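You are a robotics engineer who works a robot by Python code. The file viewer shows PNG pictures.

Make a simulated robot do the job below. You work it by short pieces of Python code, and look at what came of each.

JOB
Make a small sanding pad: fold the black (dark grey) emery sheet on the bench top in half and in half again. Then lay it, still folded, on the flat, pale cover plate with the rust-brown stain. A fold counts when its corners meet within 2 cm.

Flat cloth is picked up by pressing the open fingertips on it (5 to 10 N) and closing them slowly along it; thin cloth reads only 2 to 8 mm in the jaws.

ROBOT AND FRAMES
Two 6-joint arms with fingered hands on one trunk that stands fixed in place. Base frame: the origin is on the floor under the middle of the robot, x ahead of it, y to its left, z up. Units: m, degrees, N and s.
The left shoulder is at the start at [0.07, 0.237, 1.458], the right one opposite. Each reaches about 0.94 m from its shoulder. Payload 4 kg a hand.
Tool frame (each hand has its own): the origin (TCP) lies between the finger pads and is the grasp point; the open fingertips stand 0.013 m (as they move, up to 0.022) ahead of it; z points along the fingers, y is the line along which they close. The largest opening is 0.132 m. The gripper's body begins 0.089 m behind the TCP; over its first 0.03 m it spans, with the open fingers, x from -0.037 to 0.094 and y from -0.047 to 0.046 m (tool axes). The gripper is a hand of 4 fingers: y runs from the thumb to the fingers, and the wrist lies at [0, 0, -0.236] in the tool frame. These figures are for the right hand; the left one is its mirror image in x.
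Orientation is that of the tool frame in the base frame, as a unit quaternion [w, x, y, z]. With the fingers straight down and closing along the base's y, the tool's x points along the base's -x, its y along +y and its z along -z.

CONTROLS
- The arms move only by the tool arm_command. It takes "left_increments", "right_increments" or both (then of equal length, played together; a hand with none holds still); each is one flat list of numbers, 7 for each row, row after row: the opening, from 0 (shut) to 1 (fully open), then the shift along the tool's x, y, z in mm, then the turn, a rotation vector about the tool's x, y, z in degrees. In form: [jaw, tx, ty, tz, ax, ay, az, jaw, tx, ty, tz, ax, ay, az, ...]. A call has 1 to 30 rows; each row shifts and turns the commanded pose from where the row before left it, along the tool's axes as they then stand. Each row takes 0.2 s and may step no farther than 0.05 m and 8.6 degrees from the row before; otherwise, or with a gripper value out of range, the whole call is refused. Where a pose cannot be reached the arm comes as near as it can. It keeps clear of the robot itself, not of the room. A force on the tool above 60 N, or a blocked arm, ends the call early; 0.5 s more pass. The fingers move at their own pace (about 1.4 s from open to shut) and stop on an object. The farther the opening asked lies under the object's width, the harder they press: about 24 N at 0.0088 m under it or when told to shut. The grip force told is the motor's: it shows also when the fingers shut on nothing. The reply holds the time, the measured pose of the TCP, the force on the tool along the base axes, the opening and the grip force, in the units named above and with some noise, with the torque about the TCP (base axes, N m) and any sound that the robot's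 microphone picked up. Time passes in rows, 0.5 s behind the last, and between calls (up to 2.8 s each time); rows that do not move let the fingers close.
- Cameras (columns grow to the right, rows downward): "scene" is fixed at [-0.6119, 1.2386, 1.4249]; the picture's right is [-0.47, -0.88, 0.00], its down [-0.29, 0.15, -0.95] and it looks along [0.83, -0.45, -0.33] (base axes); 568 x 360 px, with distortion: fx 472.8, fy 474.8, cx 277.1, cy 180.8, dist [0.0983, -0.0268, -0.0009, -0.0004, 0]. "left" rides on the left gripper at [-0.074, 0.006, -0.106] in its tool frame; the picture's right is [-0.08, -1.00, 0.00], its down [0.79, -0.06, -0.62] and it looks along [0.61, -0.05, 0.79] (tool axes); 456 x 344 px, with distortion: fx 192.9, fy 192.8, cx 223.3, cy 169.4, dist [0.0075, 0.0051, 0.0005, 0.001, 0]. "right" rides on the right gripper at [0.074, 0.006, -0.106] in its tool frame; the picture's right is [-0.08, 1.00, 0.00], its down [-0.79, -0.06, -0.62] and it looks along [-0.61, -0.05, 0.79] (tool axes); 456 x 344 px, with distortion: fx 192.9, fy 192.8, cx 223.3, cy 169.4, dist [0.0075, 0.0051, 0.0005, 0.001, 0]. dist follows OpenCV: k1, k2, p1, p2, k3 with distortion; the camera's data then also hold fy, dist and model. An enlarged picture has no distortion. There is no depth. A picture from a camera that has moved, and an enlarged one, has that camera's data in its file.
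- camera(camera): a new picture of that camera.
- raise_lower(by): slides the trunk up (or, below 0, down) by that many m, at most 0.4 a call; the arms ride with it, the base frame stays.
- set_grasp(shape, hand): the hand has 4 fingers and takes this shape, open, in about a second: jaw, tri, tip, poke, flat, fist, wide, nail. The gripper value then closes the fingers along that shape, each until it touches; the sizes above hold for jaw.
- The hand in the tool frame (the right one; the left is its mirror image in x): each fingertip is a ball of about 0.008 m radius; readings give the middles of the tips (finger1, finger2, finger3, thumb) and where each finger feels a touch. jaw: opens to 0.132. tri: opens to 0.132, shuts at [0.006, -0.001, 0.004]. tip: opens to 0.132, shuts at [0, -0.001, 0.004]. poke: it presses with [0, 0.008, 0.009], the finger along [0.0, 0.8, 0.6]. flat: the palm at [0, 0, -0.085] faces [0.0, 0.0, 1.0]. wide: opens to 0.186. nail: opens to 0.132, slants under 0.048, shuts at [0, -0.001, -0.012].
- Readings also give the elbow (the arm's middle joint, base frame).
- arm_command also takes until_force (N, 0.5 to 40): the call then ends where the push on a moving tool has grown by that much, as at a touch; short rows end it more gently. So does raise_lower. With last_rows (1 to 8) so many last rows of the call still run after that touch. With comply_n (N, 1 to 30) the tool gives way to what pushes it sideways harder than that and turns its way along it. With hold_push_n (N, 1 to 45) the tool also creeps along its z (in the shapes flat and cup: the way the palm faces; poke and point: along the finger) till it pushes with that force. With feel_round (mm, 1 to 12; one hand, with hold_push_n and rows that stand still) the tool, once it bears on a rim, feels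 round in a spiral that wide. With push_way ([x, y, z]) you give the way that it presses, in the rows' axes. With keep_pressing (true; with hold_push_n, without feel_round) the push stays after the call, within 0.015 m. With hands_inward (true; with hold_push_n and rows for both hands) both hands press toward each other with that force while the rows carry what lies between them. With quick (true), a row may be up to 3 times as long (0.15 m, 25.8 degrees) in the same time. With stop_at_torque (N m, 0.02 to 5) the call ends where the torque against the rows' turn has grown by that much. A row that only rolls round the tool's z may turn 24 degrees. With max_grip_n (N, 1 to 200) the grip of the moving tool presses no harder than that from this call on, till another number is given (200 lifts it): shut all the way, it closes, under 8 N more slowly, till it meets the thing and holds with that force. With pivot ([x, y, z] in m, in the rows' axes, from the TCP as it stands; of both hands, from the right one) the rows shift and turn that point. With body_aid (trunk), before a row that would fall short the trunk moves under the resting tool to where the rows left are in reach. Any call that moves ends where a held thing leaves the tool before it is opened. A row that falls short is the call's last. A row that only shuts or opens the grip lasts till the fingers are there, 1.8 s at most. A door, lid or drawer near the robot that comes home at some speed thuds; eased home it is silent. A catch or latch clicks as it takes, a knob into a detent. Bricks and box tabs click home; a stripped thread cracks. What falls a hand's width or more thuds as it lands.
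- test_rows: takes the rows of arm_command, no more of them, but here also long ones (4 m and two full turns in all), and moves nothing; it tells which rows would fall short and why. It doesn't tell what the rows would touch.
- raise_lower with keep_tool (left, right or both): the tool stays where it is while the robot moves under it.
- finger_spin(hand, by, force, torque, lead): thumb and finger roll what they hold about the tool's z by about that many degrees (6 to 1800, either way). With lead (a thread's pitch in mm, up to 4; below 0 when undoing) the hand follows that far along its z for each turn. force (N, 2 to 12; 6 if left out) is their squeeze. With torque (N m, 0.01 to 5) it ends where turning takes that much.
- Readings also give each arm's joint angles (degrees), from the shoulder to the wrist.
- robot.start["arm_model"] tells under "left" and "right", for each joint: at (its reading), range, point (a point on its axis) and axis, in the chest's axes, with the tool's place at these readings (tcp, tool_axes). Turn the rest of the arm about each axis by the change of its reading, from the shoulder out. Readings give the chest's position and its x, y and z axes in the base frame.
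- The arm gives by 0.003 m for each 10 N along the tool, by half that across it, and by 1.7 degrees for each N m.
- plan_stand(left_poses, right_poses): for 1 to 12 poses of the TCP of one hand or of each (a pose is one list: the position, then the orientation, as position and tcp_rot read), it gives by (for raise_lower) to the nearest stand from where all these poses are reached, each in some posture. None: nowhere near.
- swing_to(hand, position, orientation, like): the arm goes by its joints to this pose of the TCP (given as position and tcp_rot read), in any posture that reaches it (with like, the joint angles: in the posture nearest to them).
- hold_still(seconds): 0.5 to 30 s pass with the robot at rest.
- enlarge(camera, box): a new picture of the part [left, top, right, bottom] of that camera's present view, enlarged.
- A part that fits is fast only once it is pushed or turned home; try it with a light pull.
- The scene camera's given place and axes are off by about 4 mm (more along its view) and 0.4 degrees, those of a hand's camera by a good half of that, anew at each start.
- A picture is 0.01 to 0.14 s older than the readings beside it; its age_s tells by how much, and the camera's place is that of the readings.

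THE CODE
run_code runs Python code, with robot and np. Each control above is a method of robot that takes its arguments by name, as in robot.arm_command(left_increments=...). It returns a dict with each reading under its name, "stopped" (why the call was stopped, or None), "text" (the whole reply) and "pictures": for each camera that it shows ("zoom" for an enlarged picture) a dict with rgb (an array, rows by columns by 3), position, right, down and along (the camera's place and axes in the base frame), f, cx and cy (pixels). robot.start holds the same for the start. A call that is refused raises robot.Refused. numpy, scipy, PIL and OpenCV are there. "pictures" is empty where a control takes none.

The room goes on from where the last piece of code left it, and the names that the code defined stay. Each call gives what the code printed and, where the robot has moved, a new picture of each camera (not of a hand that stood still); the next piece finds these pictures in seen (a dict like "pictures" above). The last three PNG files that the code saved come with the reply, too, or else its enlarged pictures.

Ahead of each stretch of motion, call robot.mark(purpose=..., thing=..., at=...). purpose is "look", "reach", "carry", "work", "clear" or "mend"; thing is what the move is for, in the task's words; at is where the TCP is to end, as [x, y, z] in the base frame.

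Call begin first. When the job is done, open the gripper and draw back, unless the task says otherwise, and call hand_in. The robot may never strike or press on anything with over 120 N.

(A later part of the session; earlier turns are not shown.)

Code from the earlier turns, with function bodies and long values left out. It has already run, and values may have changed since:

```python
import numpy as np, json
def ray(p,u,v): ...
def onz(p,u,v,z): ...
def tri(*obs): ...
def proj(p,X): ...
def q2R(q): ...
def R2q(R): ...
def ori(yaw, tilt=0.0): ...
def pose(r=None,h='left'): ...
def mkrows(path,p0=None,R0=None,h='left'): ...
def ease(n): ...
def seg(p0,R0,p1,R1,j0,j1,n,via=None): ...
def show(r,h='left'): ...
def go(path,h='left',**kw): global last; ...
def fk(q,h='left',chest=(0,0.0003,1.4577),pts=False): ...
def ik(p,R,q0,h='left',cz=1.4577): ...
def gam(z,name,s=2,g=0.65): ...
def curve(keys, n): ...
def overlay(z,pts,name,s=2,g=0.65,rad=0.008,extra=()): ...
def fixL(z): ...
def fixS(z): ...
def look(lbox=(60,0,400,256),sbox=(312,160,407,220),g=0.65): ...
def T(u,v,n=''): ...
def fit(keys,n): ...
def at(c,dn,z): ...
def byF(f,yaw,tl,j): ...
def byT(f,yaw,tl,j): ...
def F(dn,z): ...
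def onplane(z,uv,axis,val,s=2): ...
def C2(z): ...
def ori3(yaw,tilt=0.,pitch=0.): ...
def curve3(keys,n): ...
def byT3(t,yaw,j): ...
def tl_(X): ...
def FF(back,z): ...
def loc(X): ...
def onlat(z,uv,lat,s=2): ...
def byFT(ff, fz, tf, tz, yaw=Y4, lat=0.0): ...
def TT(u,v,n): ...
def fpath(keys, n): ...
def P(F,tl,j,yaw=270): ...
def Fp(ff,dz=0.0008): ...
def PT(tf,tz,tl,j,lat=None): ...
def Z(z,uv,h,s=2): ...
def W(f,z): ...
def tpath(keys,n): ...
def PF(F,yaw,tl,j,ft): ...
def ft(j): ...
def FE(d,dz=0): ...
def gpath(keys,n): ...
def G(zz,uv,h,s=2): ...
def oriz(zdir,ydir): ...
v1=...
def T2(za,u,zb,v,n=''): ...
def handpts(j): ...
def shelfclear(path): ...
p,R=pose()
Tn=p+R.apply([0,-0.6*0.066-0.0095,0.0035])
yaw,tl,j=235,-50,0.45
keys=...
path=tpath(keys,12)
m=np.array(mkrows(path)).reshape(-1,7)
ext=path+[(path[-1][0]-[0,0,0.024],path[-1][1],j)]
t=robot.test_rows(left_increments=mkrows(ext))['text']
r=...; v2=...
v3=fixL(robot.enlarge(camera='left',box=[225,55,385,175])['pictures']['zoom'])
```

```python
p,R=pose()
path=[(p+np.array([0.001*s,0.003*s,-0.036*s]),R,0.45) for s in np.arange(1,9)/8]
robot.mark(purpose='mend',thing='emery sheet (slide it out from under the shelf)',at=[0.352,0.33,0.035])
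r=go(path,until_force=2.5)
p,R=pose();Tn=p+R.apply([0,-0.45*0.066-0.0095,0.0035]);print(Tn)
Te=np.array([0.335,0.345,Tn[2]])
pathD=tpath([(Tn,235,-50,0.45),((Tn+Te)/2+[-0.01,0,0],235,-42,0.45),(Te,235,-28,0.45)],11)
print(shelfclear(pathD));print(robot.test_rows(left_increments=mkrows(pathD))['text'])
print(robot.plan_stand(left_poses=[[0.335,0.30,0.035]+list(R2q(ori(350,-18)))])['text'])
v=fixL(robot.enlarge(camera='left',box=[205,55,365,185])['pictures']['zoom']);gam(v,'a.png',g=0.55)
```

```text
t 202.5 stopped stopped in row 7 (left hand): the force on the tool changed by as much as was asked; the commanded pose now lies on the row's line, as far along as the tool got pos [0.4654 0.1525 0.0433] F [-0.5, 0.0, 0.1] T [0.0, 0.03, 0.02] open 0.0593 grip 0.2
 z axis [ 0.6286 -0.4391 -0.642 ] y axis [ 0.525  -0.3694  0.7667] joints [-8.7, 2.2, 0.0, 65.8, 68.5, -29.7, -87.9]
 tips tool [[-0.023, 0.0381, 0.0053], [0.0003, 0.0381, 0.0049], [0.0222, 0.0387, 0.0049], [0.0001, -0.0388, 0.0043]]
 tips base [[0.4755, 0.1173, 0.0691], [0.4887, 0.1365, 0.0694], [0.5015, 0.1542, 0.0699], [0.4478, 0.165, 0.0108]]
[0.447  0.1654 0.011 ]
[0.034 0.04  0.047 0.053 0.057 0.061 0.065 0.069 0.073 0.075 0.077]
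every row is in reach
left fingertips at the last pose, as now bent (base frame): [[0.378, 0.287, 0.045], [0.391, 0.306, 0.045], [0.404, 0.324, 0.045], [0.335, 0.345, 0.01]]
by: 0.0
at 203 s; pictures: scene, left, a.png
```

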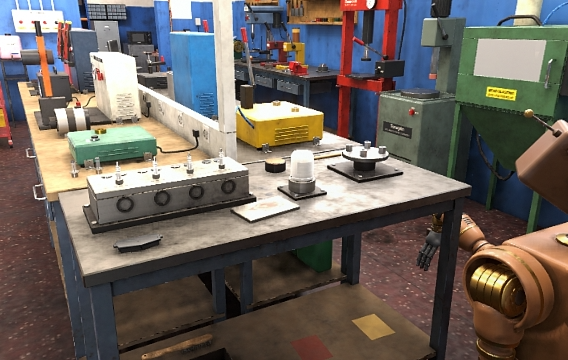

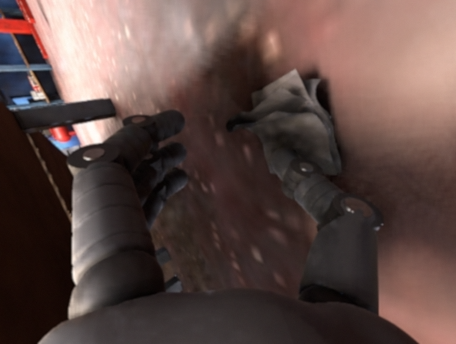

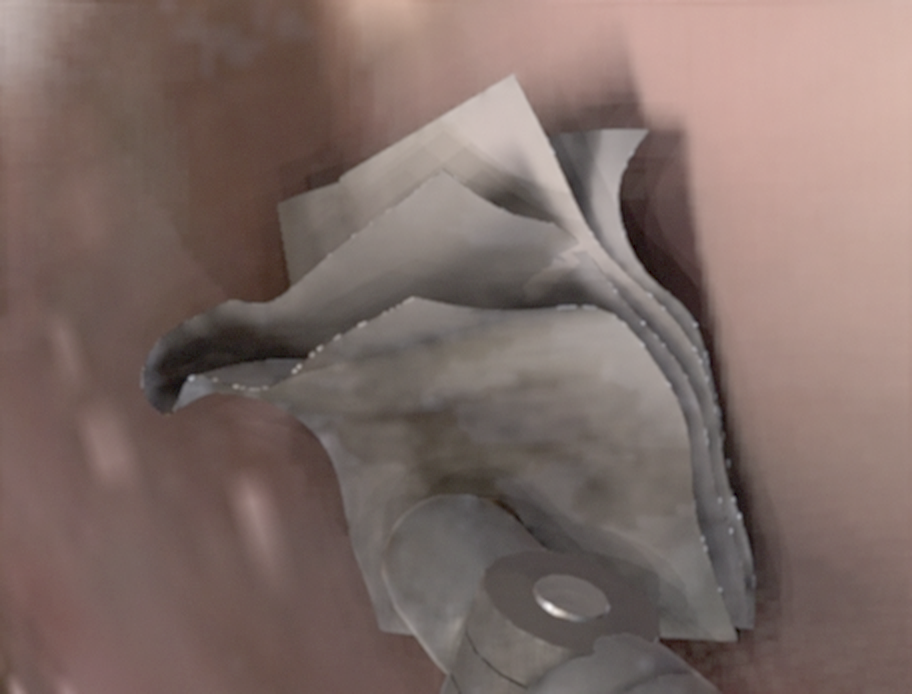

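```python
Tn2=Tn-[0,0,0.0022];Te=np.array([0.335,0.345,Tn2[2]])
pathD=[(byT(Tn2,235,-50,0.45),ori(235,-50),0.45)]+tpath([(Tn2,235,-50,0.45),((Tn2+Te)/2+[-0.01,0,0],235,-43,0.45),(Te,235,-32,0.45)],12)
r=go(pathD)
v=fixL(robot.enlarge(camera='left',box=[205,55,365,185])['pictures']['zoom']);gam(v,'a.png',g=0.55)
```

```text
t 205.5 stopped None pos [0.3621 0.3261 0.0341] F [3.4, -3.1, 9.3] T [0.04, 0.15, 0.0] open 0.0602 grip 0.0
 z axis [ 0.4409 -0.3052 -0.8441] y axis [ 0.692  -0.4833  0.5362] joints [-19.9, 20.3, 0.0, 77.1, 57.2, -37.3, -64.1]
 tips tool [[-0.023, 0.0381, 0.0053], [0.0003, 0.0381, 0.0049], [0.0222, 0.0387, 0.0049], [0.0, -0.0393, 0.0032]]
 tips base [[0.3777, 0.2872, 0.05], [0.3908, 0.3064, 0.0504], [0.4037, 0.3241, 0.0508], [0.3363, 0.3441, 0.0103]]
at 206 s; pictures: scene, left, a.png
```

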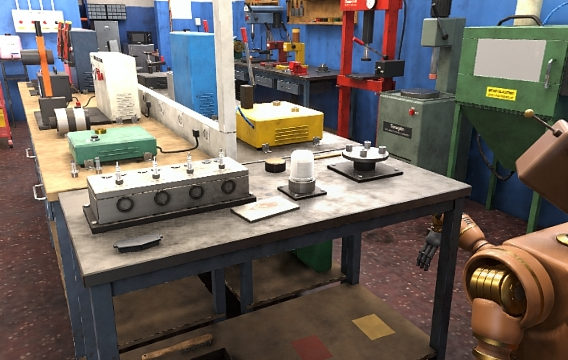

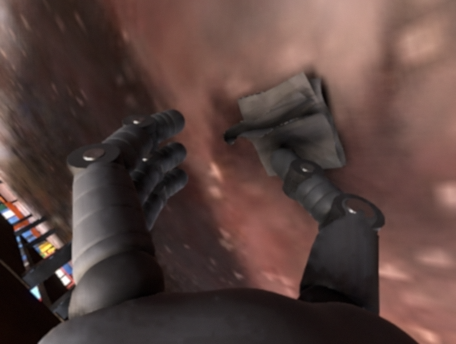

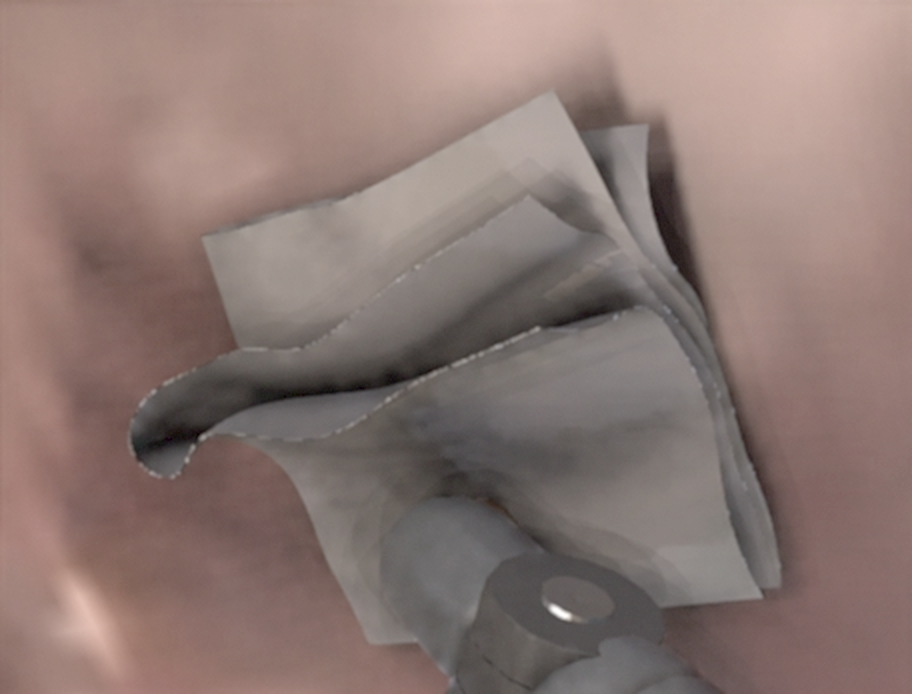

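```python
for h in (-0.003,0.002):
    print(h,'crease open',G(v,(762,598),h+0.002),'crease spine',G(v,(368,643),h),'bottom spine end',G(v,(203,237),h),'bottom corner',G(v,(648,125),h))
print('tips',G(v,(160,470),0.04),G(v,(540,328),0.038),G(v,(530,196),0.03),G(v,(553,92),0.015))
vD=v
p,R=pose()
keys=[(p,235,-32,0.45),((0.355,0.325,0.075),250,-22,0.4),((0.34,0.315,0.092),300,-12,0.33),((0.328,0.305,0.078),352,-10,0.28)]
path=fit(keys,14);print(len(path),shelfclear(path))
print(robot.test_rows(left_increments=mkrows(path))['text'])
```

```text
-0.003 crease open [ 0.307  0.356 -0.001] crease spine [ 0.362  0.357 -0.003] bottom spine end [ 0.362  0.29  -0.003] bottom corner [ 0.306  0.299 -0.003]
0.002 crease open [0.306 0.354 0.004] crease spine [0.359 0.354 0.002] bottom spine end [0.359 0.29  0.002] bottom corner [0.305 0.299 0.002]
tips [0.351 0.31  0.04 ] [0.309 0.308 0.038] [0.309 0.299 0.03 ] [0.309 0.292 0.015]
24 [0.076 0.073 0.069 0.065 0.062 0.06  0.058 0.057 0.056 0.056 0.057 0.057
 0.054 0.052 0.05  0.046 0.038 0.032 0.028 0.024 0.021 0.019 0.018 0.018]
every row is in reach
left fingertips at the last pose, as now bent (base frame): [[0.354, 0.341, 0.077], [0.331, 0.344, 0.077], [0.309, 0.347, 0.077], [0.321, 0.268, 0.066]]
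at 206 s; pictures: scene
```

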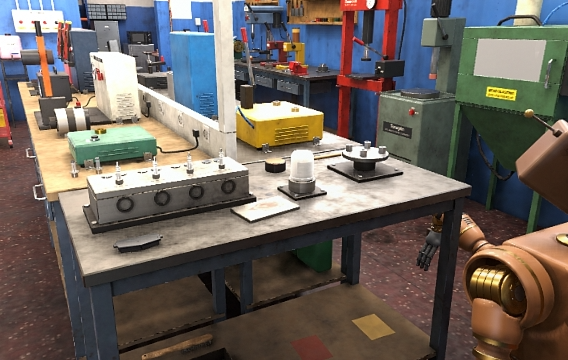

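```python
def pace(dense,rot=7.8,tr=0.035,dj=0.12):
    p0,R0=pose();pts=[(p0,R0,dense[0][2])]+list(dense)
    c=[max(np.degrees((pts[i][1].inv()*pts[i+1][1]).magnitude())/rot,np.linalg.norm(pts[i+1][0]-pts[i][0])/tr,abs(pts[i+1][2]-pts[i][2])/dj) for i in range(len(pts)-1)]
    s=np.r_[0,np.cumsum(c)];L=s[-1];n=int(np.ceil(L+0.9))
    w=np.ones(n);
    if n>2: w[0]=w[-1]=0.55
    t=np.cumsum(w)/w.sum()*L
    return [pts[min(int(np.searchsorted(s,x-1e-9)),len(pts)-1)] for x in t]
keys=[(p,235,-32,0.45),((0.355,0.325,0.075),250,-22,0.4),((0.338,0.315,0.088),300,-12,0.33),((0.326,0.305,0.074),350,-10,0.28)]
path=pace(curve(keys,600));m=np.array(mkrows(path)).reshape(-1,7);print(len(path),np.linalg.norm(m[:,4:],axis=1).max(),shelfclear(path))
robot.mark(purpose='mend',thing='emery sheet (pick it up from the floor)',at=[0.326,0.305,0.074])
r=go(path)
zl=fixL(robot.camera(camera='left')['pictures']['left']);c=proj(zl,[0.333,0.32,0.015]);print(c)
v=fixL(robot.enlarge(camera='left',box=[int(c[0]-65),int(c[1]-50),int(c[0]+65),int(c[1]+50)])['pictures']['zoom']);gam(v,'a.png',g=0.55)
```

```text
17 7.677635388356782 [0.068 0.059 0.057 0.057 0.058 0.06  0.058 0.056 0.054 0.052 0.044 0.037
 0.032 0.027 0.023 0.021 0.02 ]
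t 209.3 stopped None pos [0.3243 0.3068 0.071 ] F [-0.4, -0.1, -0.1] T [0.02, 0.02, 0.0] open 0.0378 grip 0.1
 z axis [ 0.0292  0.1715 -0.9848] y axis [0.1735 0.9694 0.1739] joints [-17.4, 4.4, 0.0, 93.7, -5.8, -74.8, 82.6]
 tips tool [[-0.0228, 0.0272, 0.0042], [-0.0006, 0.0266, 0.0042], [0.023, 0.0272, 0.005], [-0.0001, -0.0289, 0.0045]]
 tips base [[0.3516, 0.3299, 0.0716], [0.3296, 0.3332, 0.0715], [0.3065, 0.3381, 0.0708], [0.3195, 0.2795, 0.0615]]
[221.8776 119.7008]
at 209 s; pictures: scene, left, a.png
```

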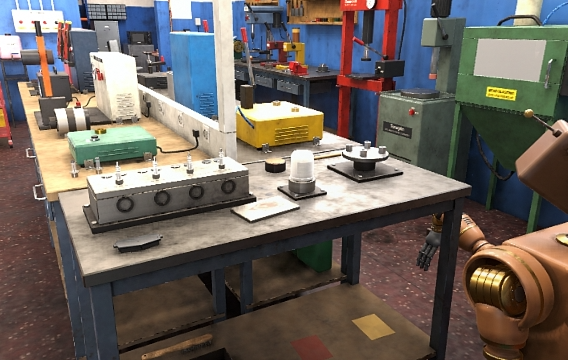

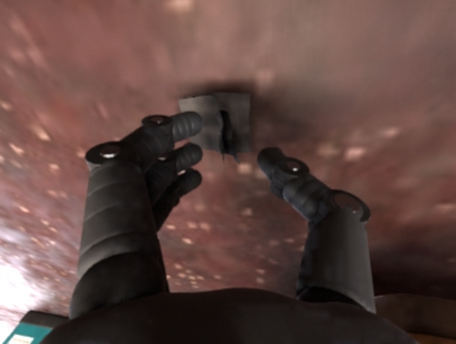

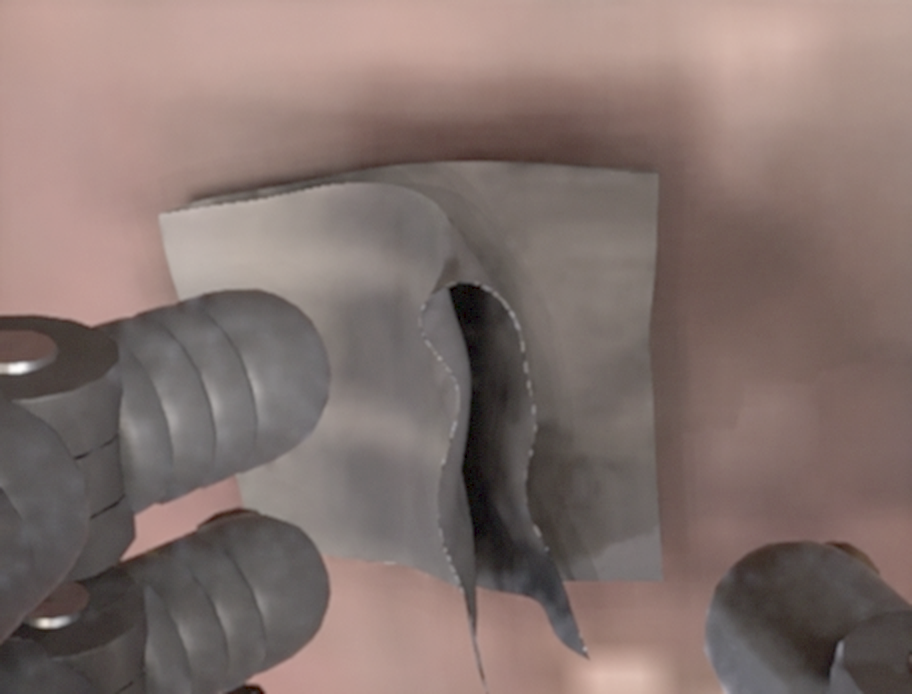

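```python
T2(v,(484,678),vD,(540,328),'top corner')
T2(v,(588,656),vD,(530,196),'2nd corner')
T2(v,(465,285),vD,(133,440),'spine loop')
T2(v,(657,174),vD,(203,237),'bottom spine end')
T2(v,(661,579),vD,(553,92),'3rd corner')
T2(v,(159,214),vD,(368,643),'crease spine')
for h in (0.03,0.035,0.04): print(h,G(v,(445,470),h),G(v,(530,470),h),G(v,(484,678),h),G(v,(588,656),h),G(v,(465,285),h))
print('base',G(v,(400,185),0.006),G(v,(440,570),0.015))
```

```text
top corner [0.3064 0.31   0.0486] err 0.0039
2nd corner [0.3057 0.2998 0.0433] err 0.0023
spine loop [0.3515 0.3092 0.0426] err 0.0035
bottom spine end [0.3528 0.2927 0.0119] err 0.0026
3rd corner [0.3064 0.2931 0.0267] err 0.0014
crease spine [0.3524 0.3527 0.0139] err 0.0043
0.03 [0.324 0.32  0.03 ] [0.324 0.31  0.03 ] [0.292 0.318 0.03 ] [0.296 0.304 0.03 ] [0.347 0.316 0.03 ]
0.035 [0.326 0.319 0.035] [0.326 0.309 0.035] [0.296 0.317 0.035] [0.3   0.303 0.035] [0.349 0.314 0.035]
0.04 [0.329 0.318 0.04 ] [0.329 0.308 0.04 ] [0.3   0.316 0.04 ] [0.303 0.303 0.04 ] [0.35  0.313 0.04 ]
base [0.351 0.328 0.006] [0.3   0.327 0.015]
at 209 s; pictures: none, as the robot has not moved
```

```python
p,R=pose()
path=pace(curve([(p,350,-10,0.28),((0.326,0.313,0.052),355,-10,0.24),((0.327,0.3145,0.031),358,-10,0.21)],300),tr=0.012)
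path+=[(path[-1][0],path[-1][1],j) for j in (0.12,0.03,0.0,0.0,0.0)]
print(len(path),shelfclear(path))
robot.mark(purpose='mend',thing='emery sheet (pick it up from the floor)',at=[0.327,0.3145,0.031])
r=go(path,max_grip_n=3)
v=fixL(robot.enlarge(camera='left',box=[160,90,290,200])['pictures']['zoom']);gam(v,'a.png',g=0.55)
```

```text
10 [0.021 0.021 0.025 0.032 0.036 0.036 0.036 0.036 0.036 0.036]
t 213.1 stopped None pos [0.3278 0.3128 0.0311] F [-0.2, 0.6, -0.2] T [0.0, 0.02, 0.03] open 0.0024 grip 2.6
 z axis [ 0.0013  0.1734 -0.9849] y axis [0.038  0.9841 0.1733] joints [-13.6, 4.8, 0.0, 83.5, -5.7, -70.0, 90.9]
 tips tool [[-0.0231, 0.0105, 0.0047], [-0.0003, 0.009, 0.0054], [0.0234, 0.0068, 0.0056], [0.0005, -0.009, 0.0036]]
 tips base [[0.3513, 0.3231, 0.0282], [0.3284, 0.3226, 0.0273], [0.3047, 0.3213, 0.0269], [0.327, 0.3046, 0.026]]
  left_mean force [-0.1, -0.19, -0.03]
  right_mean force [-0.04, 0.02, -0.03]
at 213 s; pictures: scene, left, a.png
```

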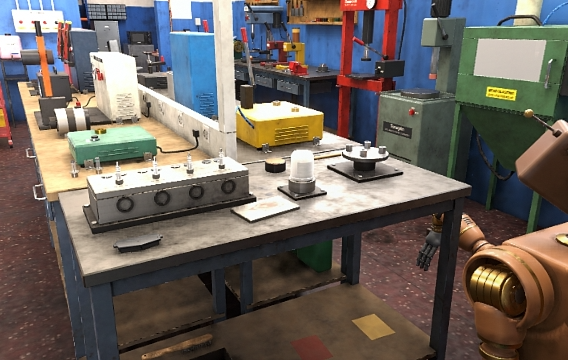

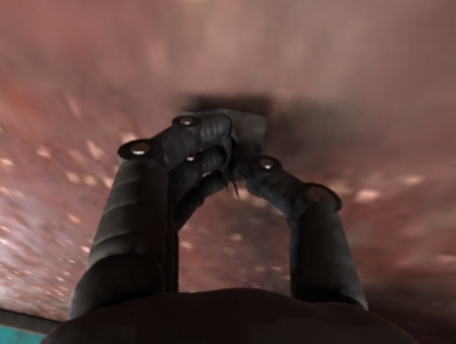

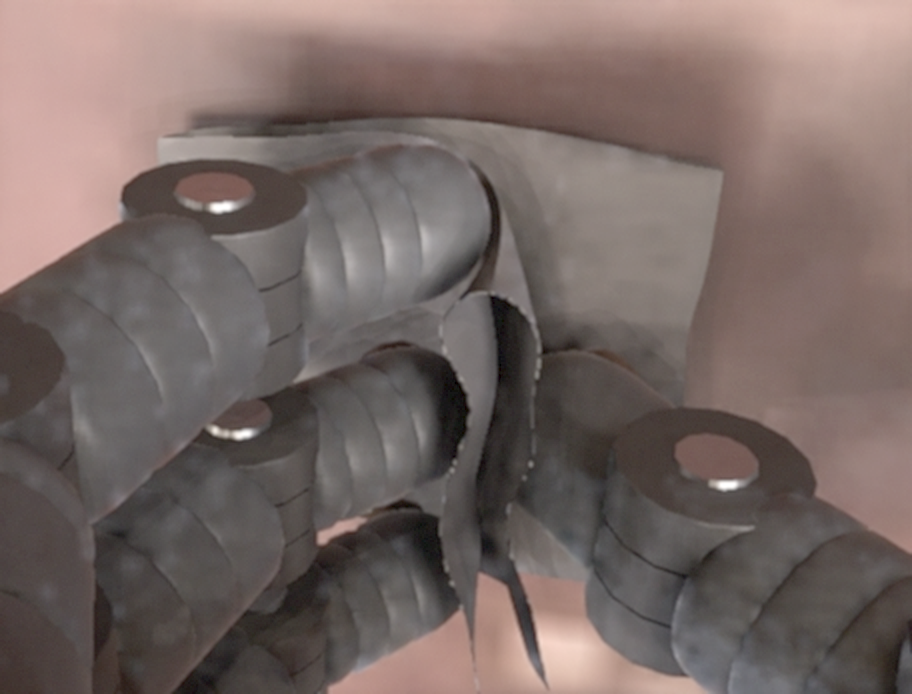

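```python
p,R=pose()
path=pace(curve([(p,357.8,-10,0.0),((0.318,0.322,0.075),350,-9,0.0),((0.30,0.355,0.17),310,-6,0.0),((0.30,0.385,0.25),272,-6,0.0)],600),tr=0.03)
print(len(path),shelfclear(path));t=robot.test_rows(left_increments=mkrows(path))['text'];print(t)
if t.startswith('every'):
    robot.mark(purpose='carry',thing='emery sheet (back up to the bench top)',at=[0.30,0.385,0.25])
    r=go(path)
    v=fixL(robot.enlarge(camera='left',box=[160,90,290,200])['pictures']['zoom']);gam(v,'a.png',g=0.55)
```

```text
13 [0.027 0.027 0.033 0.04  0.048 0.058 0.067 0.065 0.068 0.076 0.087 0.1
 0.107]
every row is in reach
left fingertips at the last pose, as now bent (base frame): [[0.31, 0.363, 0.247], [0.308, 0.386, 0.247], [0.305, 0.409, 0.246], [0.29, 0.385, 0.247]]
t 216.3 stopped None pos [0.2986 0.3849 0.2499] F [0.3, 0.4, 0.6] T [-0.03, 0.05, -0.03] open 0.0 grip 3.3
 z axis [ 0.1003  0.0007 -0.995 ] y axis [0.9941 0.0424 0.1002] joints [-35.0, 52.8, 0.0, 125.3, 38.8, -74.4, 30.9]
 tips tool [[-0.0229, 0.0071, 0.0055], [-0.0002, 0.0078, 0.0051], [0.0234, 0.0052, 0.0053], [0.0005, -0.009, 0.0036]]
 tips base [[0.3072, 0.3623, 0.2452], [0.3069, 0.385, 0.2456], [0.3033, 0.4085, 0.2451], [0.29, 0.385, 0.2454]]
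at 216 s; pictures: scene, left, a.png
```

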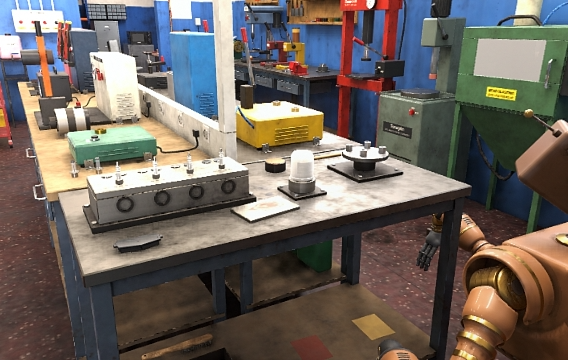

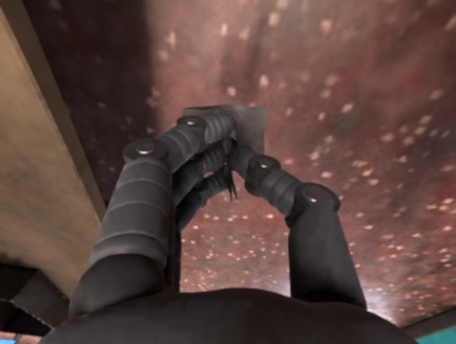

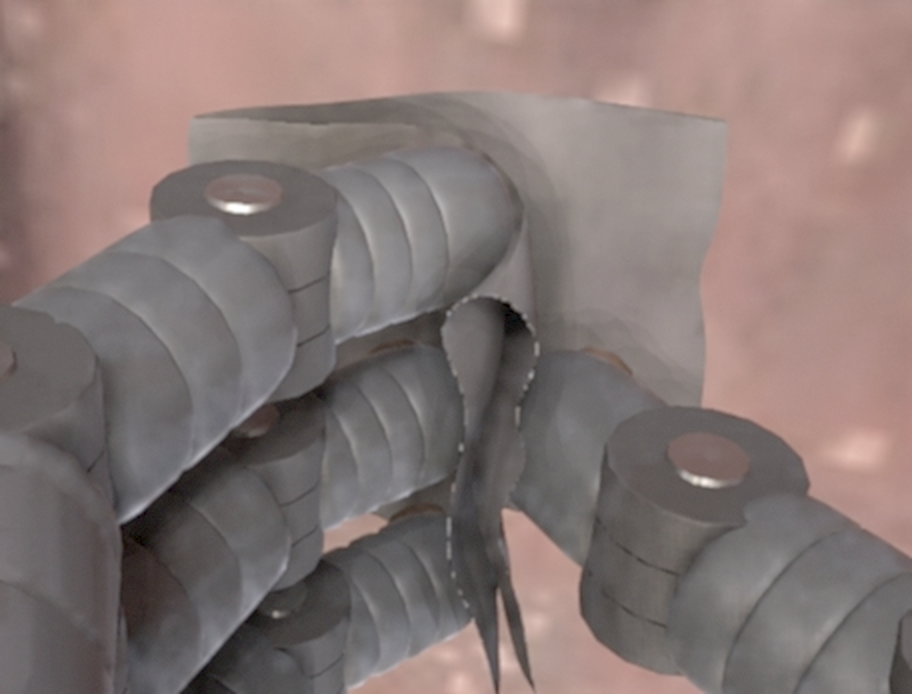

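```python
robot.mark(purpose='carry',thing='emery sheet (back up to the bench top)',at=[0.30,0.385,0.94])
for by in (0.35,0.34):
    r=robot.raise_lower(by=by);last=r;show(r);print(r['chest position'],r['trunk travel left (down, up)'])
    if r['stopped']: break
zs=fixS(robot.camera(camera='scene')['pictures']['scene']);p,R=pose();c=proj(zs,p-[0,0,0.015]);print(c)
a,b=look((160,90,290,200),(int(c[0]-22),int(c[1]-15),int(c[0]+22),int(c[1]+15)),g=0.5)
```

```text
t 221.1 stopped None pos [0.2976 0.3846 0.6001] F [-0.1, 0.3, 0.3] T [-0.02, 0.03, 0.01] open 0.0 grip 2.4
 z axis [ 0.1017 -0.0007 -0.9948] y axis [0.9939 0.0425 0.1016] joints [-35.1, 53.4, 0.0, 125.6, 39.1, -74.3, 31.4]
 tips tool [[-0.0229, 0.0071, 0.0055], [-0.0002, 0.0078, 0.0051], [0.0234, 0.0052, 0.0053], [0.0005, -0.009, 0.0036]]
 tips base [[0.3062, 0.362, 0.5955], [0.3059, 0.3847, 0.5958], [0.3023, 0.4082, 0.5952], [0.289, 0.3847, 0.5956]]
[0.0001, -0.0004, 1.1137] [-0.598, 0.342]
t 225.7 stopped None pos [0.2989 0.3858 0.9384] F [0.2, 0.6, 0.5] T [-0.02, -0.01, 0.01] open 0.0 grip 3.3
 z axis [ 0.1017 -0.0007 -0.9948] y axis [0.9939 0.0425 0.1016] joints [-35.0, 53.2, 0.0, 125.4, 39.0, -74.3, 31.2]
 tips tool [[-0.0229, 0.0071, 0.0055], [-0.0002, 0.0078, 0.0051], [0.0234, 0.0052, 0.0053], [0.0005, -0.009, 0.0036]]
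 tips base [[0.3075, 0.3632, 0.9338], [0.3072, 0.3859, 0.9341], [0.3036, 0.4094, 0.9335], [0.2903, 0.3859, 0.9339]]
[0.0004, -0.0, 1.4547] [-0.938, 0.002]
[395.2271 211.2388]
at 226 s; pictures: scene, right, left, a.png, b.png
```

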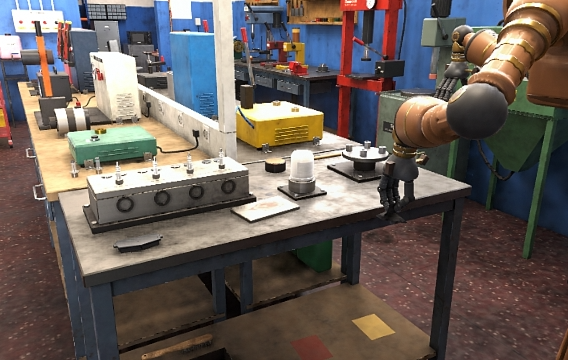

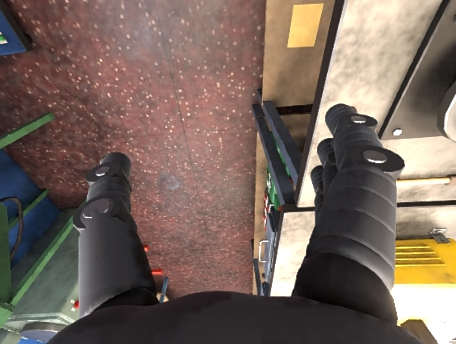

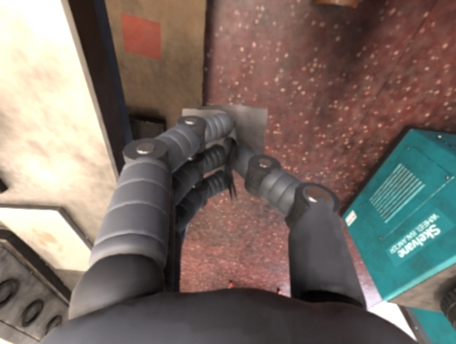

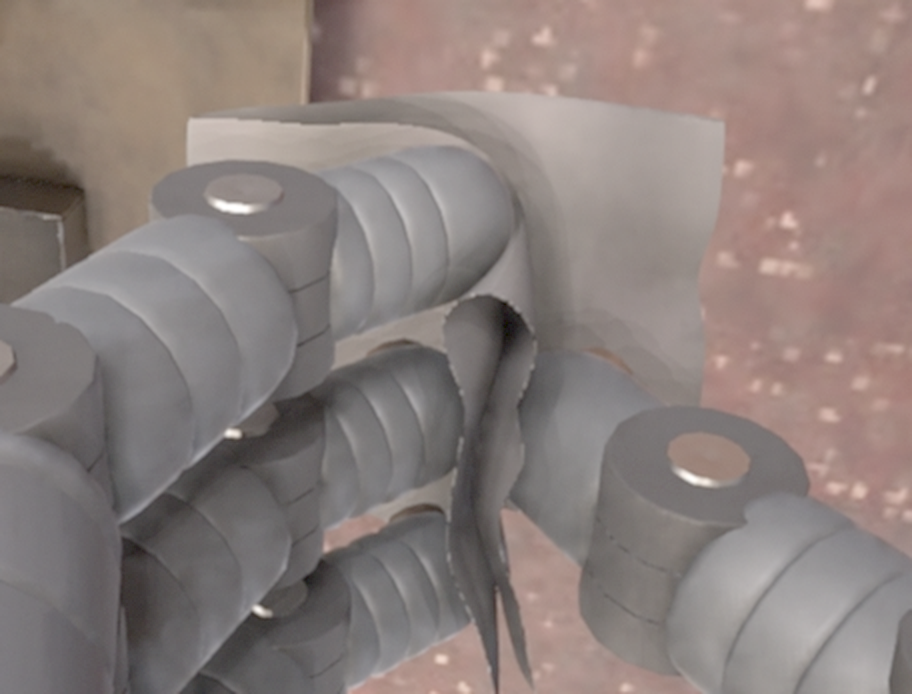

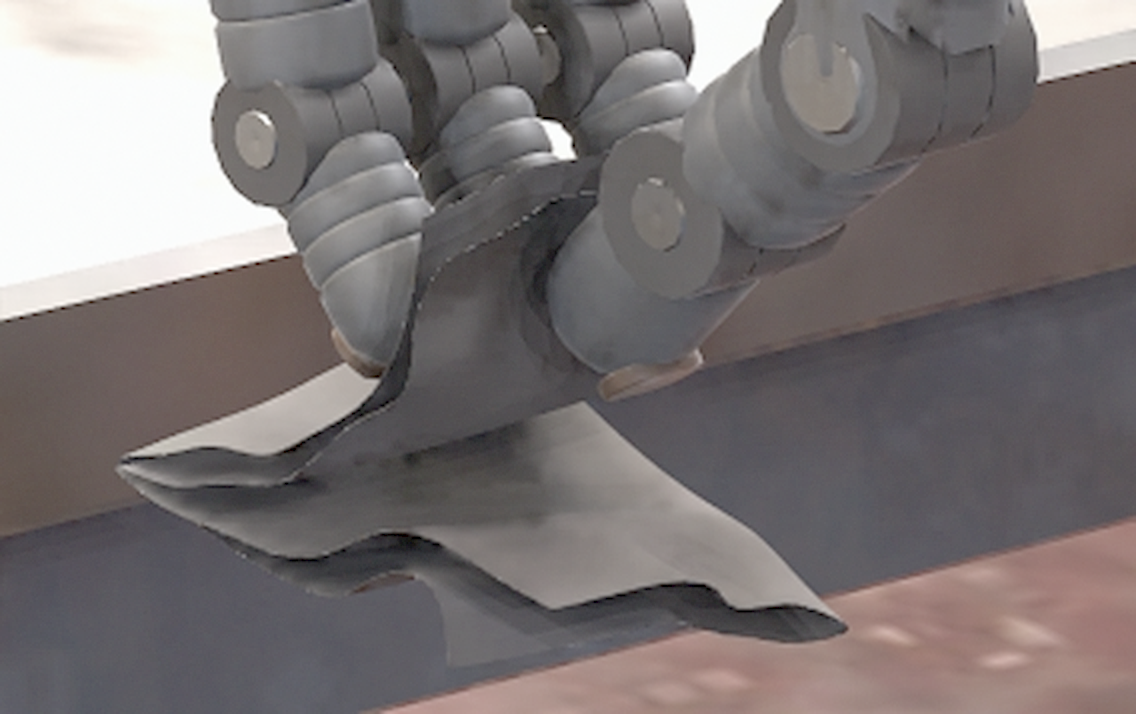

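```python
prof=dict(TL=[(120,460),(170,450),(215,448),(250,456),(280,455),(330,428),(365,402),(385,370),(410,320),(420,260),(427,215)],
TR=[(122,466),(170,485),(230,486),(290,482),(320,455),(345,428),(390,403),(405,385),(410,340),(418,300),(432,275)],
BR=[(122,468),(200,522),(260,550),(310,558),(350,543),(400,532),(450,547),(500,580),(553,607)],
BL=[(120,470),(200,525),(250,560),(310,590),(350,592),(390,577),(415,577),(435,600),(447,665)])
TT((692,692),(432,275),'x') if False else None
TT((723,123),(847,629),'bottom spine end')
for k,pts in prof.items():
    Q=np.array([onlat(b,uv,0.012) for uv in pts])[:,[0,2]]*1000
    d=np.diff(Q,axis=0);s=np.r_[0,np.cumsum(np.linalg.norm(d,axis=1))];ang=np.degrees(np.arctan2(d[:,1],d[:,0]))
    print(k,[(int(s[i]),int(s[i+1]),int(ang[i])) for i in range(len(ang))],Q[0].round(0),Q[-1].round(0))
p,R=pose();print(loc(p))
for n,uv in dict(cr=(189,120),top=(400,124),N=(470,93),mid=(600,100),end=(723,123)).items(): print(n,[onlat(a,uv,l) for l in (-0.040,-0.043)])
```

```text
bottom spine end [0.2764 0.3619 0.894 ] loc [ 0.1556 -0.0381  0.016 ] err 0.0001
TL [(0, 9, 28), (9, 18, 21), (18, 24, 12), (24, 29, 21), (29, 40, 38), (40, 47, 43), (47, 53, 59), (53, 61, 65), (61, 69, 84), (69, 75, 83)] [86. 21.] [135.  70.]
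TR [(0, 8, 5), (8, 19, 20), (19, 30, 23), (30, 37, 47), (37, 43, 51), (43, 52, 38), (52, 56, 54), (56, 62, 86), (62, 67, 82), (67, 71, 61)] [87. 20.] [137.  63.]
BR [(0, 14, -5), (14, 24, 3), (24, 33, 14), (33, 41, 34), (41, 50, 28), (50, 59, 9), (59, 68, -5), (68, 76, 1)] [87. 20.] [161.  31.]
BL [(0, 14, -5), (14, 23, -6), (23, 34, 1), (34, 41, 19), (41, 49, 33), (49, 53, 21), (53, 57, -21), (57, 65, -68)] [87. 20.] [145.  18.]
[ 0.1331 -0.0142  0.0604]
cr [array([ 0.0969, -0.04  ,  0.0456]), array([ 0.0989, -0.043 ,  0.053 ])]
top [array([ 0.1179, -0.04  ,  0.0377]), array([ 0.1187, -0.043 ,  0.0455])]
N [array([ 0.1245, -0.04  ,  0.0247]), array([ 0.1249, -0.043 ,  0.0333])]
mid [array([ 0.1399, -0.04  ,  0.0201]), array([ 0.1393, -0.043 ,  0.029 ])]
end [array([ 0.1547, -0.04  ,  0.0215]), array([ 0.1532, -0.043 ,  0.0303])]
at 226 s; pictures: none, as the robot has not moved
```

```python
p,R=pose()
path=pace(curve([(p,272.4,-5.8,0.0),((0.38,0.39,0.948),272,-8,0.0),((0.462,0.394,0.936),272,-10,0.0),((0.486,0.395,0.9125),272,-10,0.0)],600),tr=0.028)
e=path[-1]
path+=[(e[0],e[1],0.0),(e[0],e[1],0.12),(e[0]+np.array([0,0,0.001]),e[1],0.25),(e[0]+np.array([0,0,0.008]),e[1],0.33)]
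path+=[(np.array(q),ori(272,tl),j) for q,tl,j in (((0.488,0.395,0.935),-8,0.4),((0.496,0.395,0.95),-5,0.46),((0.505,0.395,0.955),-3,0.5))]
t=robot.test_rows(left_increments=mkrows(path))['text'];print(len(path),t)
robot.mark(purpose='carry',thing='emery sheet (onto the bench top)',at=[0.486,0.395,0.9125])
r=go(path)
zl=fixL(robot.camera(camera='left')['pictures']['left']);X0=[0.492,0.395,0.893];c=proj(zl,X0);s=proj(zs,X0);print(c,s)
a,b=look((int(c[0]-60),int(c[1]-48),int(c[0]+60),int(c[1]+48)),(int(s[0]-17),int(s[1]-12),int(s[0]+17),int(s[1]+12)),g=0.5)
```

```text
16 every row is in reach
left fingertips at the last pose, as now bent (base frame): [[0.513, 0.371, 0.953], [0.513, 0.394, 0.953], [0.509, 0.417, 0.953], [0.496, 0.394, 0.954]]
t 230.0 stopped None pos [0.5046 0.3934 0.9573] F [-0.6, -1.1, -0.2] T [-0.03, 0.01, -0.01] open 0.0646 grip 0.1
 z axis [ 0.0579  0.0051 -0.9983] y axis [0.9978 0.031  0.058 ] joints [9.1, 25.7, 0.0, 95.2, 25.6, -100.3, 4.0]
 tips tool [[-0.0229, 0.0399, 0.005], [0.0001, 0.0414, 0.0055], [0.0231, 0.0396, 0.0045], [-0.0002, -0.0416, 0.0033]]
 tips base [[0.5454, 0.3718, 0.9545], [0.5462, 0.3948, 0.9542], [0.5437, 0.4177, 0.9552], [0.4633, 0.3919, 0.9516]]
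[245.6815 124.1772] [349.491 199.488]
at 230 s; pictures: scene, left, a.png, b.png
```

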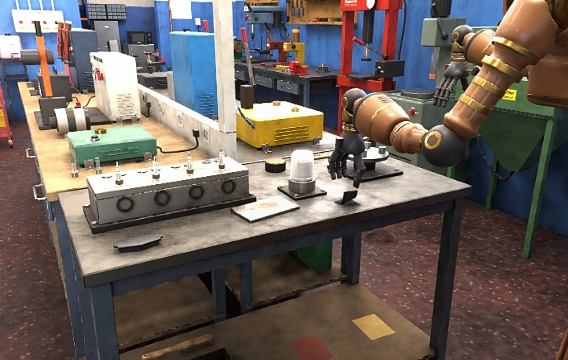

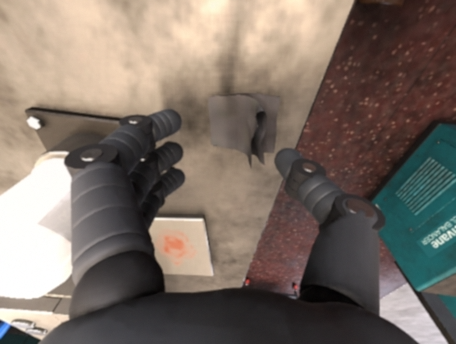

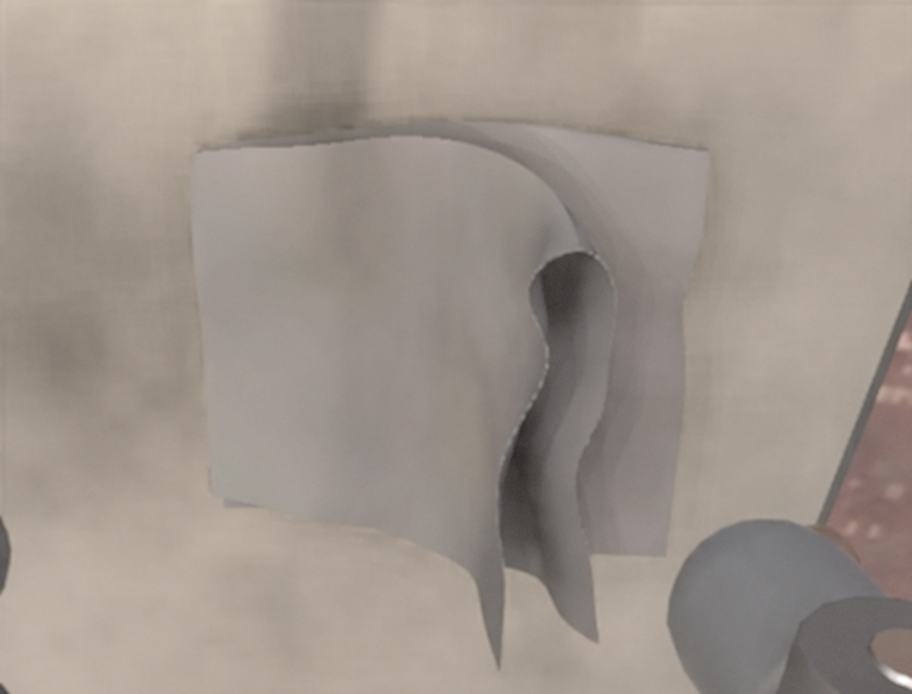

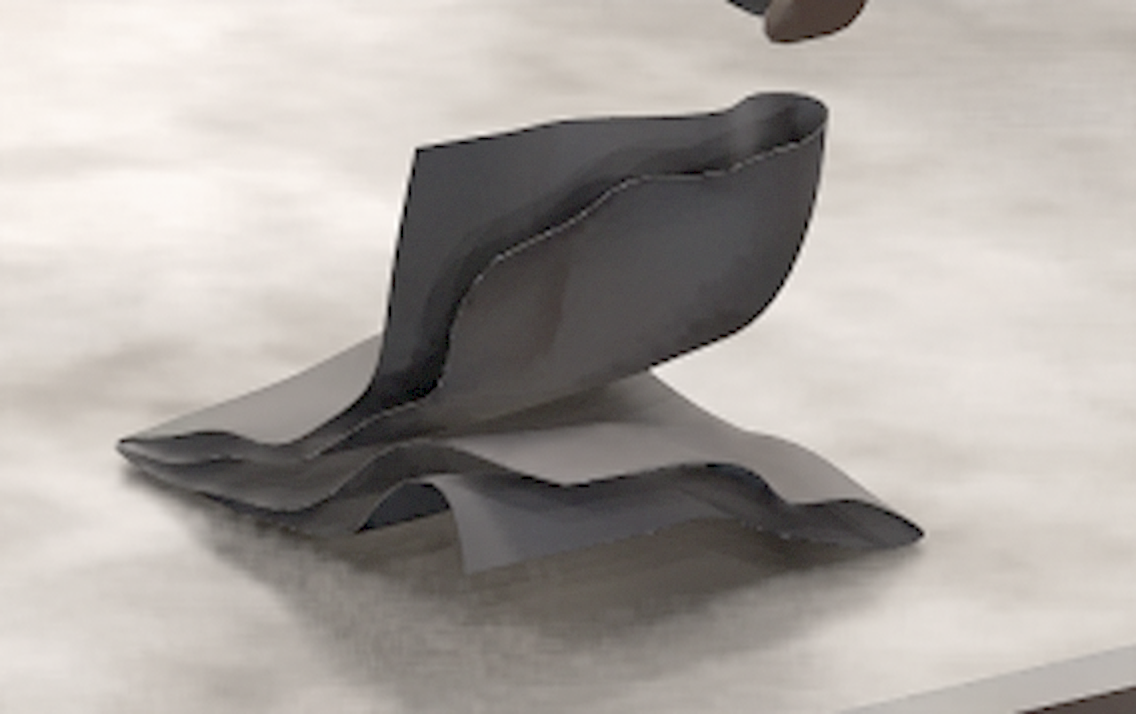

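```python
TT((213,495),(118,442),'crease open')
TT((499,668),(415,150),'TL corner')
TT((597,641),(495,260),'TR corner')
TT((665,553),(567,486),'BR corner')
TT((708,151),(923,538),'bottom spine end')
TT((585,251),(815,100),'top spine loop')
TT((474,573),(375,385),'TL bend')
print('crease spine',Z(a,(194,152),0.003),Z(a,(194,152),0.006),'BL corner',Z(b,(468,573),0.001), onlat(b,(468,573),0.017))
print('rim mid',[Z(a,(503,455),h) for h in (0.04,0.045)],[Z(a,(545,360),h) for h in (0.04,0.045)])
print('spine side',[onlat(a,uv,-0.037) for uv in ((300,146),(400,135),(480,142),(540,175),(575,220))])
print('edge',Z(a,(822,520),0),Z(a,(908,285),0))
```

```text
crease open [0.524  0.4301 0.8802] loc [-0.092   0.0301  0.0022] err 0.0007
TL corner [0.484  0.4229 0.9247] loc [-0.052   0.0229  0.0467] err 0.001
TR corner [0.4709 0.4222 0.9171] loc [-0.0389  0.0222  0.0391] err 0.0008
BR corner [0.4594 0.4205 0.8963] loc [-0.0274  0.0205  0.0183] err 0.0007
bottom spine end [0.4647 0.3707 0.8795] loc [-0.0327 -0.0293  0.0015] err 0.0004
top spine loop [0.4853 0.371  0.9209] loc [-0.0533 -0.029   0.0429] err 0.0011
TL bend [0.4854 0.4258 0.8992] loc [-0.0534  0.0258  0.0212] err 0.0007
crease spine [-0.0974 -0.0216  0.003 ] [-0.0972 -0.0226  0.006 ] BL corner [-0.0484  0.0174  0.001 ] [-0.0489  0.017   0.0007]
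rim mid [array([-0.0557, -0.0038,  0.04  ]), array([-0.0566, -0.0065,  0.045 ])] [array([-0.0535, -0.0162,  0.04  ]), array([-0.0544, -0.0184,  0.045 ])]
spine side [array([-0.0829, -0.037 ,  0.0437]), array([-0.0729, -0.037 ,  0.0361]), array([-0.0645, -0.037 ,  0.0349]), array([-0.0588, -0.037 ,  0.043 ]), array([-0.0564, -0.037 ,  0.0547])]
edge [0.0003 0.0219 0.    ] [-0.0007 -0.0153  0.    ]
at 230 s; pictures: none, as the robot has not moved
```

```python
C=np.array([-0.0947,0.0043]);u=np.array([np.cos(np.radians(7.6)),-np.sin(np.radians(7.6))])
def tdense(keys,n=400):
    from scipy.interpolate import PchipInterpolator
    K=np.array([list(k[0])+[k[1],k[2],k[3]] for k in keys],float)
    d=np.linalg.norm(np.diff(K[:,:3],axis=0),axis=1)+0.0003*np.abs(np.diff(K[:,3]))+0.0004*np.abs(np.diff(K[:,4]))+0.02*np.abs(np.diff(K[:,5]))
    t=np.r_[0,np.cumsum(d)]/d.sum();f=PchipInterpolator(t,K,axis=0)
    return [(byT(v[:3],v[3],v[4],v[5]),ori(v[3],v[4]),float(np.clip(v[5],0,1))) for v in f(np.arange(1,n+1)/n)]
p,R=pose();Tn=p+R.apply([0,-0.5*0.066-0.0095,0.0035])
path=pace(tdense([(Tn,271.8,-3.3,0.5),(W(0.034,0.069),261,-5,0.66),(W(0.023,0.054),258,-6,0.75),(W(0.024,0.024),258,-6,0.75)]),tr=0.016)
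path+=[(byT(W(f,z),258,-6,0.75),ori(258,-6),0.75) for f,z in ((0.0252,0.017),(0.0255,0.013),(0.0255,0.0098))]
for q in path: print((q[0]+q[1].apply([0.023,q[2]*0.066+0.0082,0.005])).round(3),end=' ')
print(robot.test_rows(left_increments=mkrows(path))['text'])
robot.mark(purpose='mend',thing='emery sheet (thumb behind the raised leg)',at=[float(x) for x in path[-1][0]])
r=go(path,max_grip_n=200)
a,b=look((250,95,400,215),(333,188,367,212),g=0.5)
p,R=pose();tips=p+R.apply(np.array(last['left_fingertips']));print([loc(t) for t in tips])
```

```text
[0.557 0.416 0.955] [0.577 0.412 0.955] [0.598 0.407 0.955] [0.616 0.401 0.95 ] [0.622 0.4   0.936] [0.622 0.4   0.921] [0.621 0.399 0.913] [0.62  0.399 0.906] [0.62  0.399 0.902] [0.62  0.399 0.899] every row is in reach
left fingertips at the last pose, as now bent (base frame): [[0.593, 0.359, 0.897], [0.599, 0.381, 0.897], [0.603, 0.404, 0.897], [0.518, 0.398, 0.89]]
t 232.3 stopped None pos [0.5586 0.3896 0.9001] F [0.5, 0.4, 2.8] T [0.07, 0.21, -0.02] open 0.0989 grip 0.1
 z axis [ 0.0975 -0.0186 -0.9951] y axis [ 0.9741 -0.2033  0.0992] joints [16.4, 19.9, 0.0, 77.1, 20.6, -88.7, -16.2]
 tips tool [[-0.0225, 0.0569, 0.0062], [0.0, 0.0567, 0.0065], [0.0226, 0.0568, 0.0055], [0.0006, -0.0609, 0.0036]]
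 tips base [[0.61, 0.3559, 0.8995], [0.6145, 0.378, 0.8993], [0.6191, 0.4001, 0.9003], [0.4998, 0.4025, 0.8905]]
[array([-0.178 , -0.0441,  0.0215]), array([-0.1825, -0.022 ,  0.0213]), array([-0.1871,  0.0001,  0.0223]), array([-0.0678,  0.0025,  0.0125])]
at 232 s; pictures: scene, left, a.png, b.png
```

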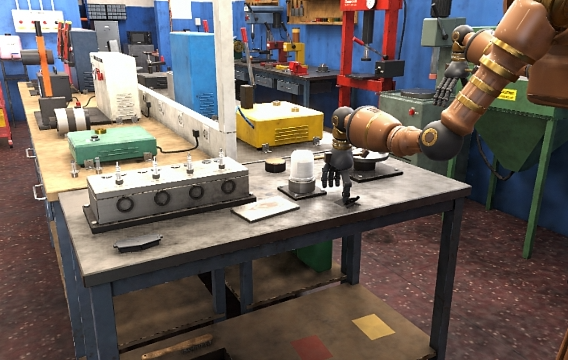

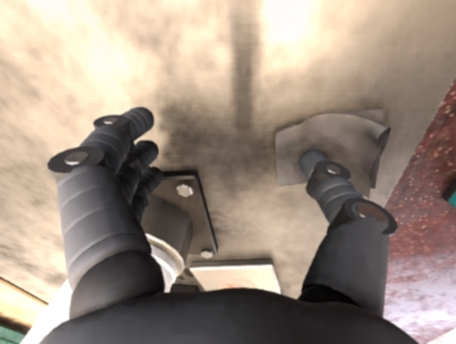

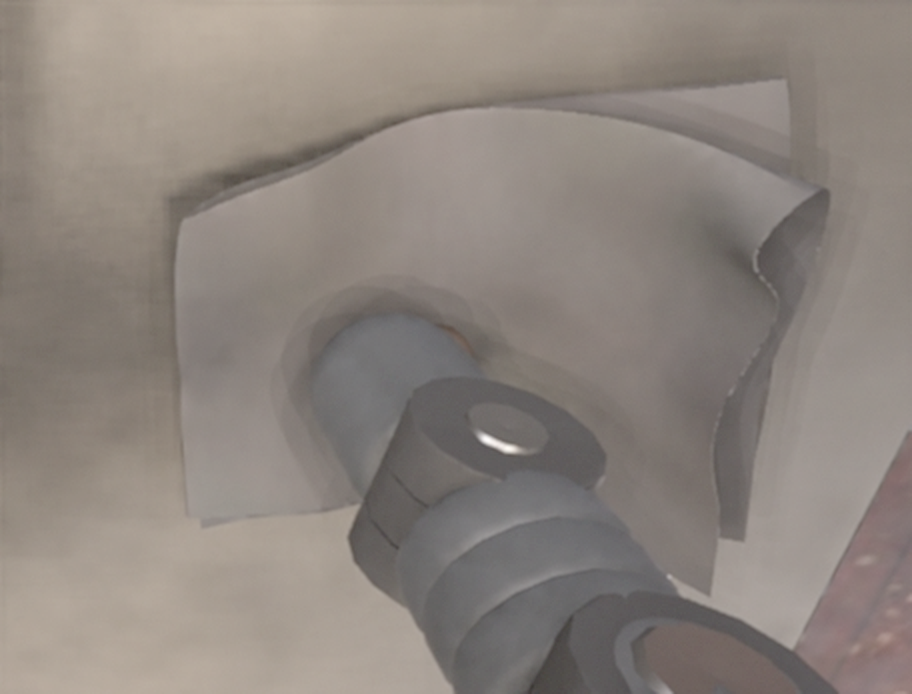

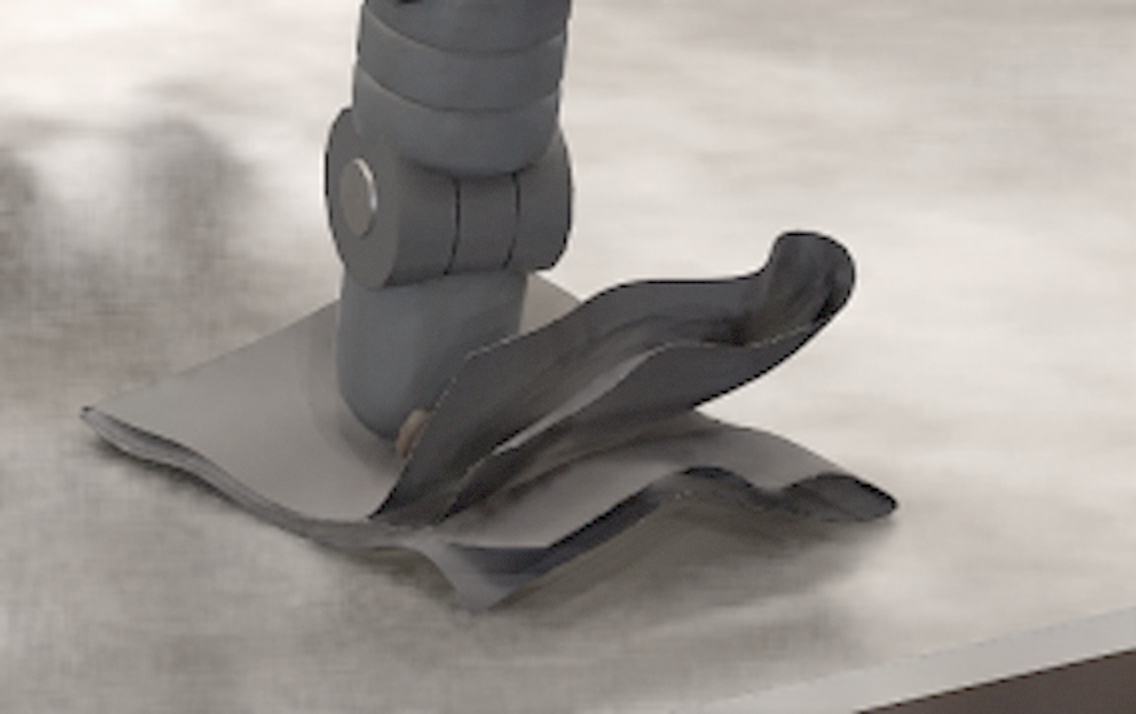

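```python
TT((188,517),(82,410),'crease open')
TT((710,596),(470,355),'TL corner')
TT((785,79),(897,508),'bottom spine end')
TT((828,192),(850,262),'top spine loop')
print('crease spine',[Z(a,(182,220),h) for h in (0.003,0.006,0.009)],'mid',[Z(a,(178,370),h) for h in (0.003,0.006)])
print('thumb cam',Z(a,(395,392),0.0125))
for n,uv in dict(TR=(500,450),BR=(550,548),BL=(478,612),TLb=(370,518),knee=(425,550)).items(): print(n,onlat(b,uv,0.023))
```

```text
crease open [0.5254 0.4291 0.8796] loc [-0.0934  0.0291  0.0016] err 0.0011
TL corner [0.4689 0.4216 0.9041] loc [-0.0369  0.0216  0.0261] err 0.0011
bottom spine end [0.4658 0.3687 0.8789] loc [-0.0338 -0.0313  0.0009] err 0.0009
top spine loop [0.4741 0.3697 0.9034] loc [-0.0421 -0.0303  0.0254] err 0.0012
crease spine [array([-0.0956, -0.0212,  0.003 ]), array([-0.096 , -0.0227,  0.006 ]), array([-0.0964, -0.0243,  0.009 ])] mid [array([-0.0953,  0.0007,  0.003 ]), array([-0.0957, -0.0014,  0.006 ])]
thumb cam [-0.071  -0.0012  0.0125]
TR [-0.0312  0.023   0.0184]
BR [-0.0221  0.023   0.011 ]
BL [-0.0334  0.023  -0.    ]
TLb [-0.0523  0.023   0.0035]
knee [-0.0428  0.023   0.0034]
at 232 s; pictures: none, as the robot has not moved
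```

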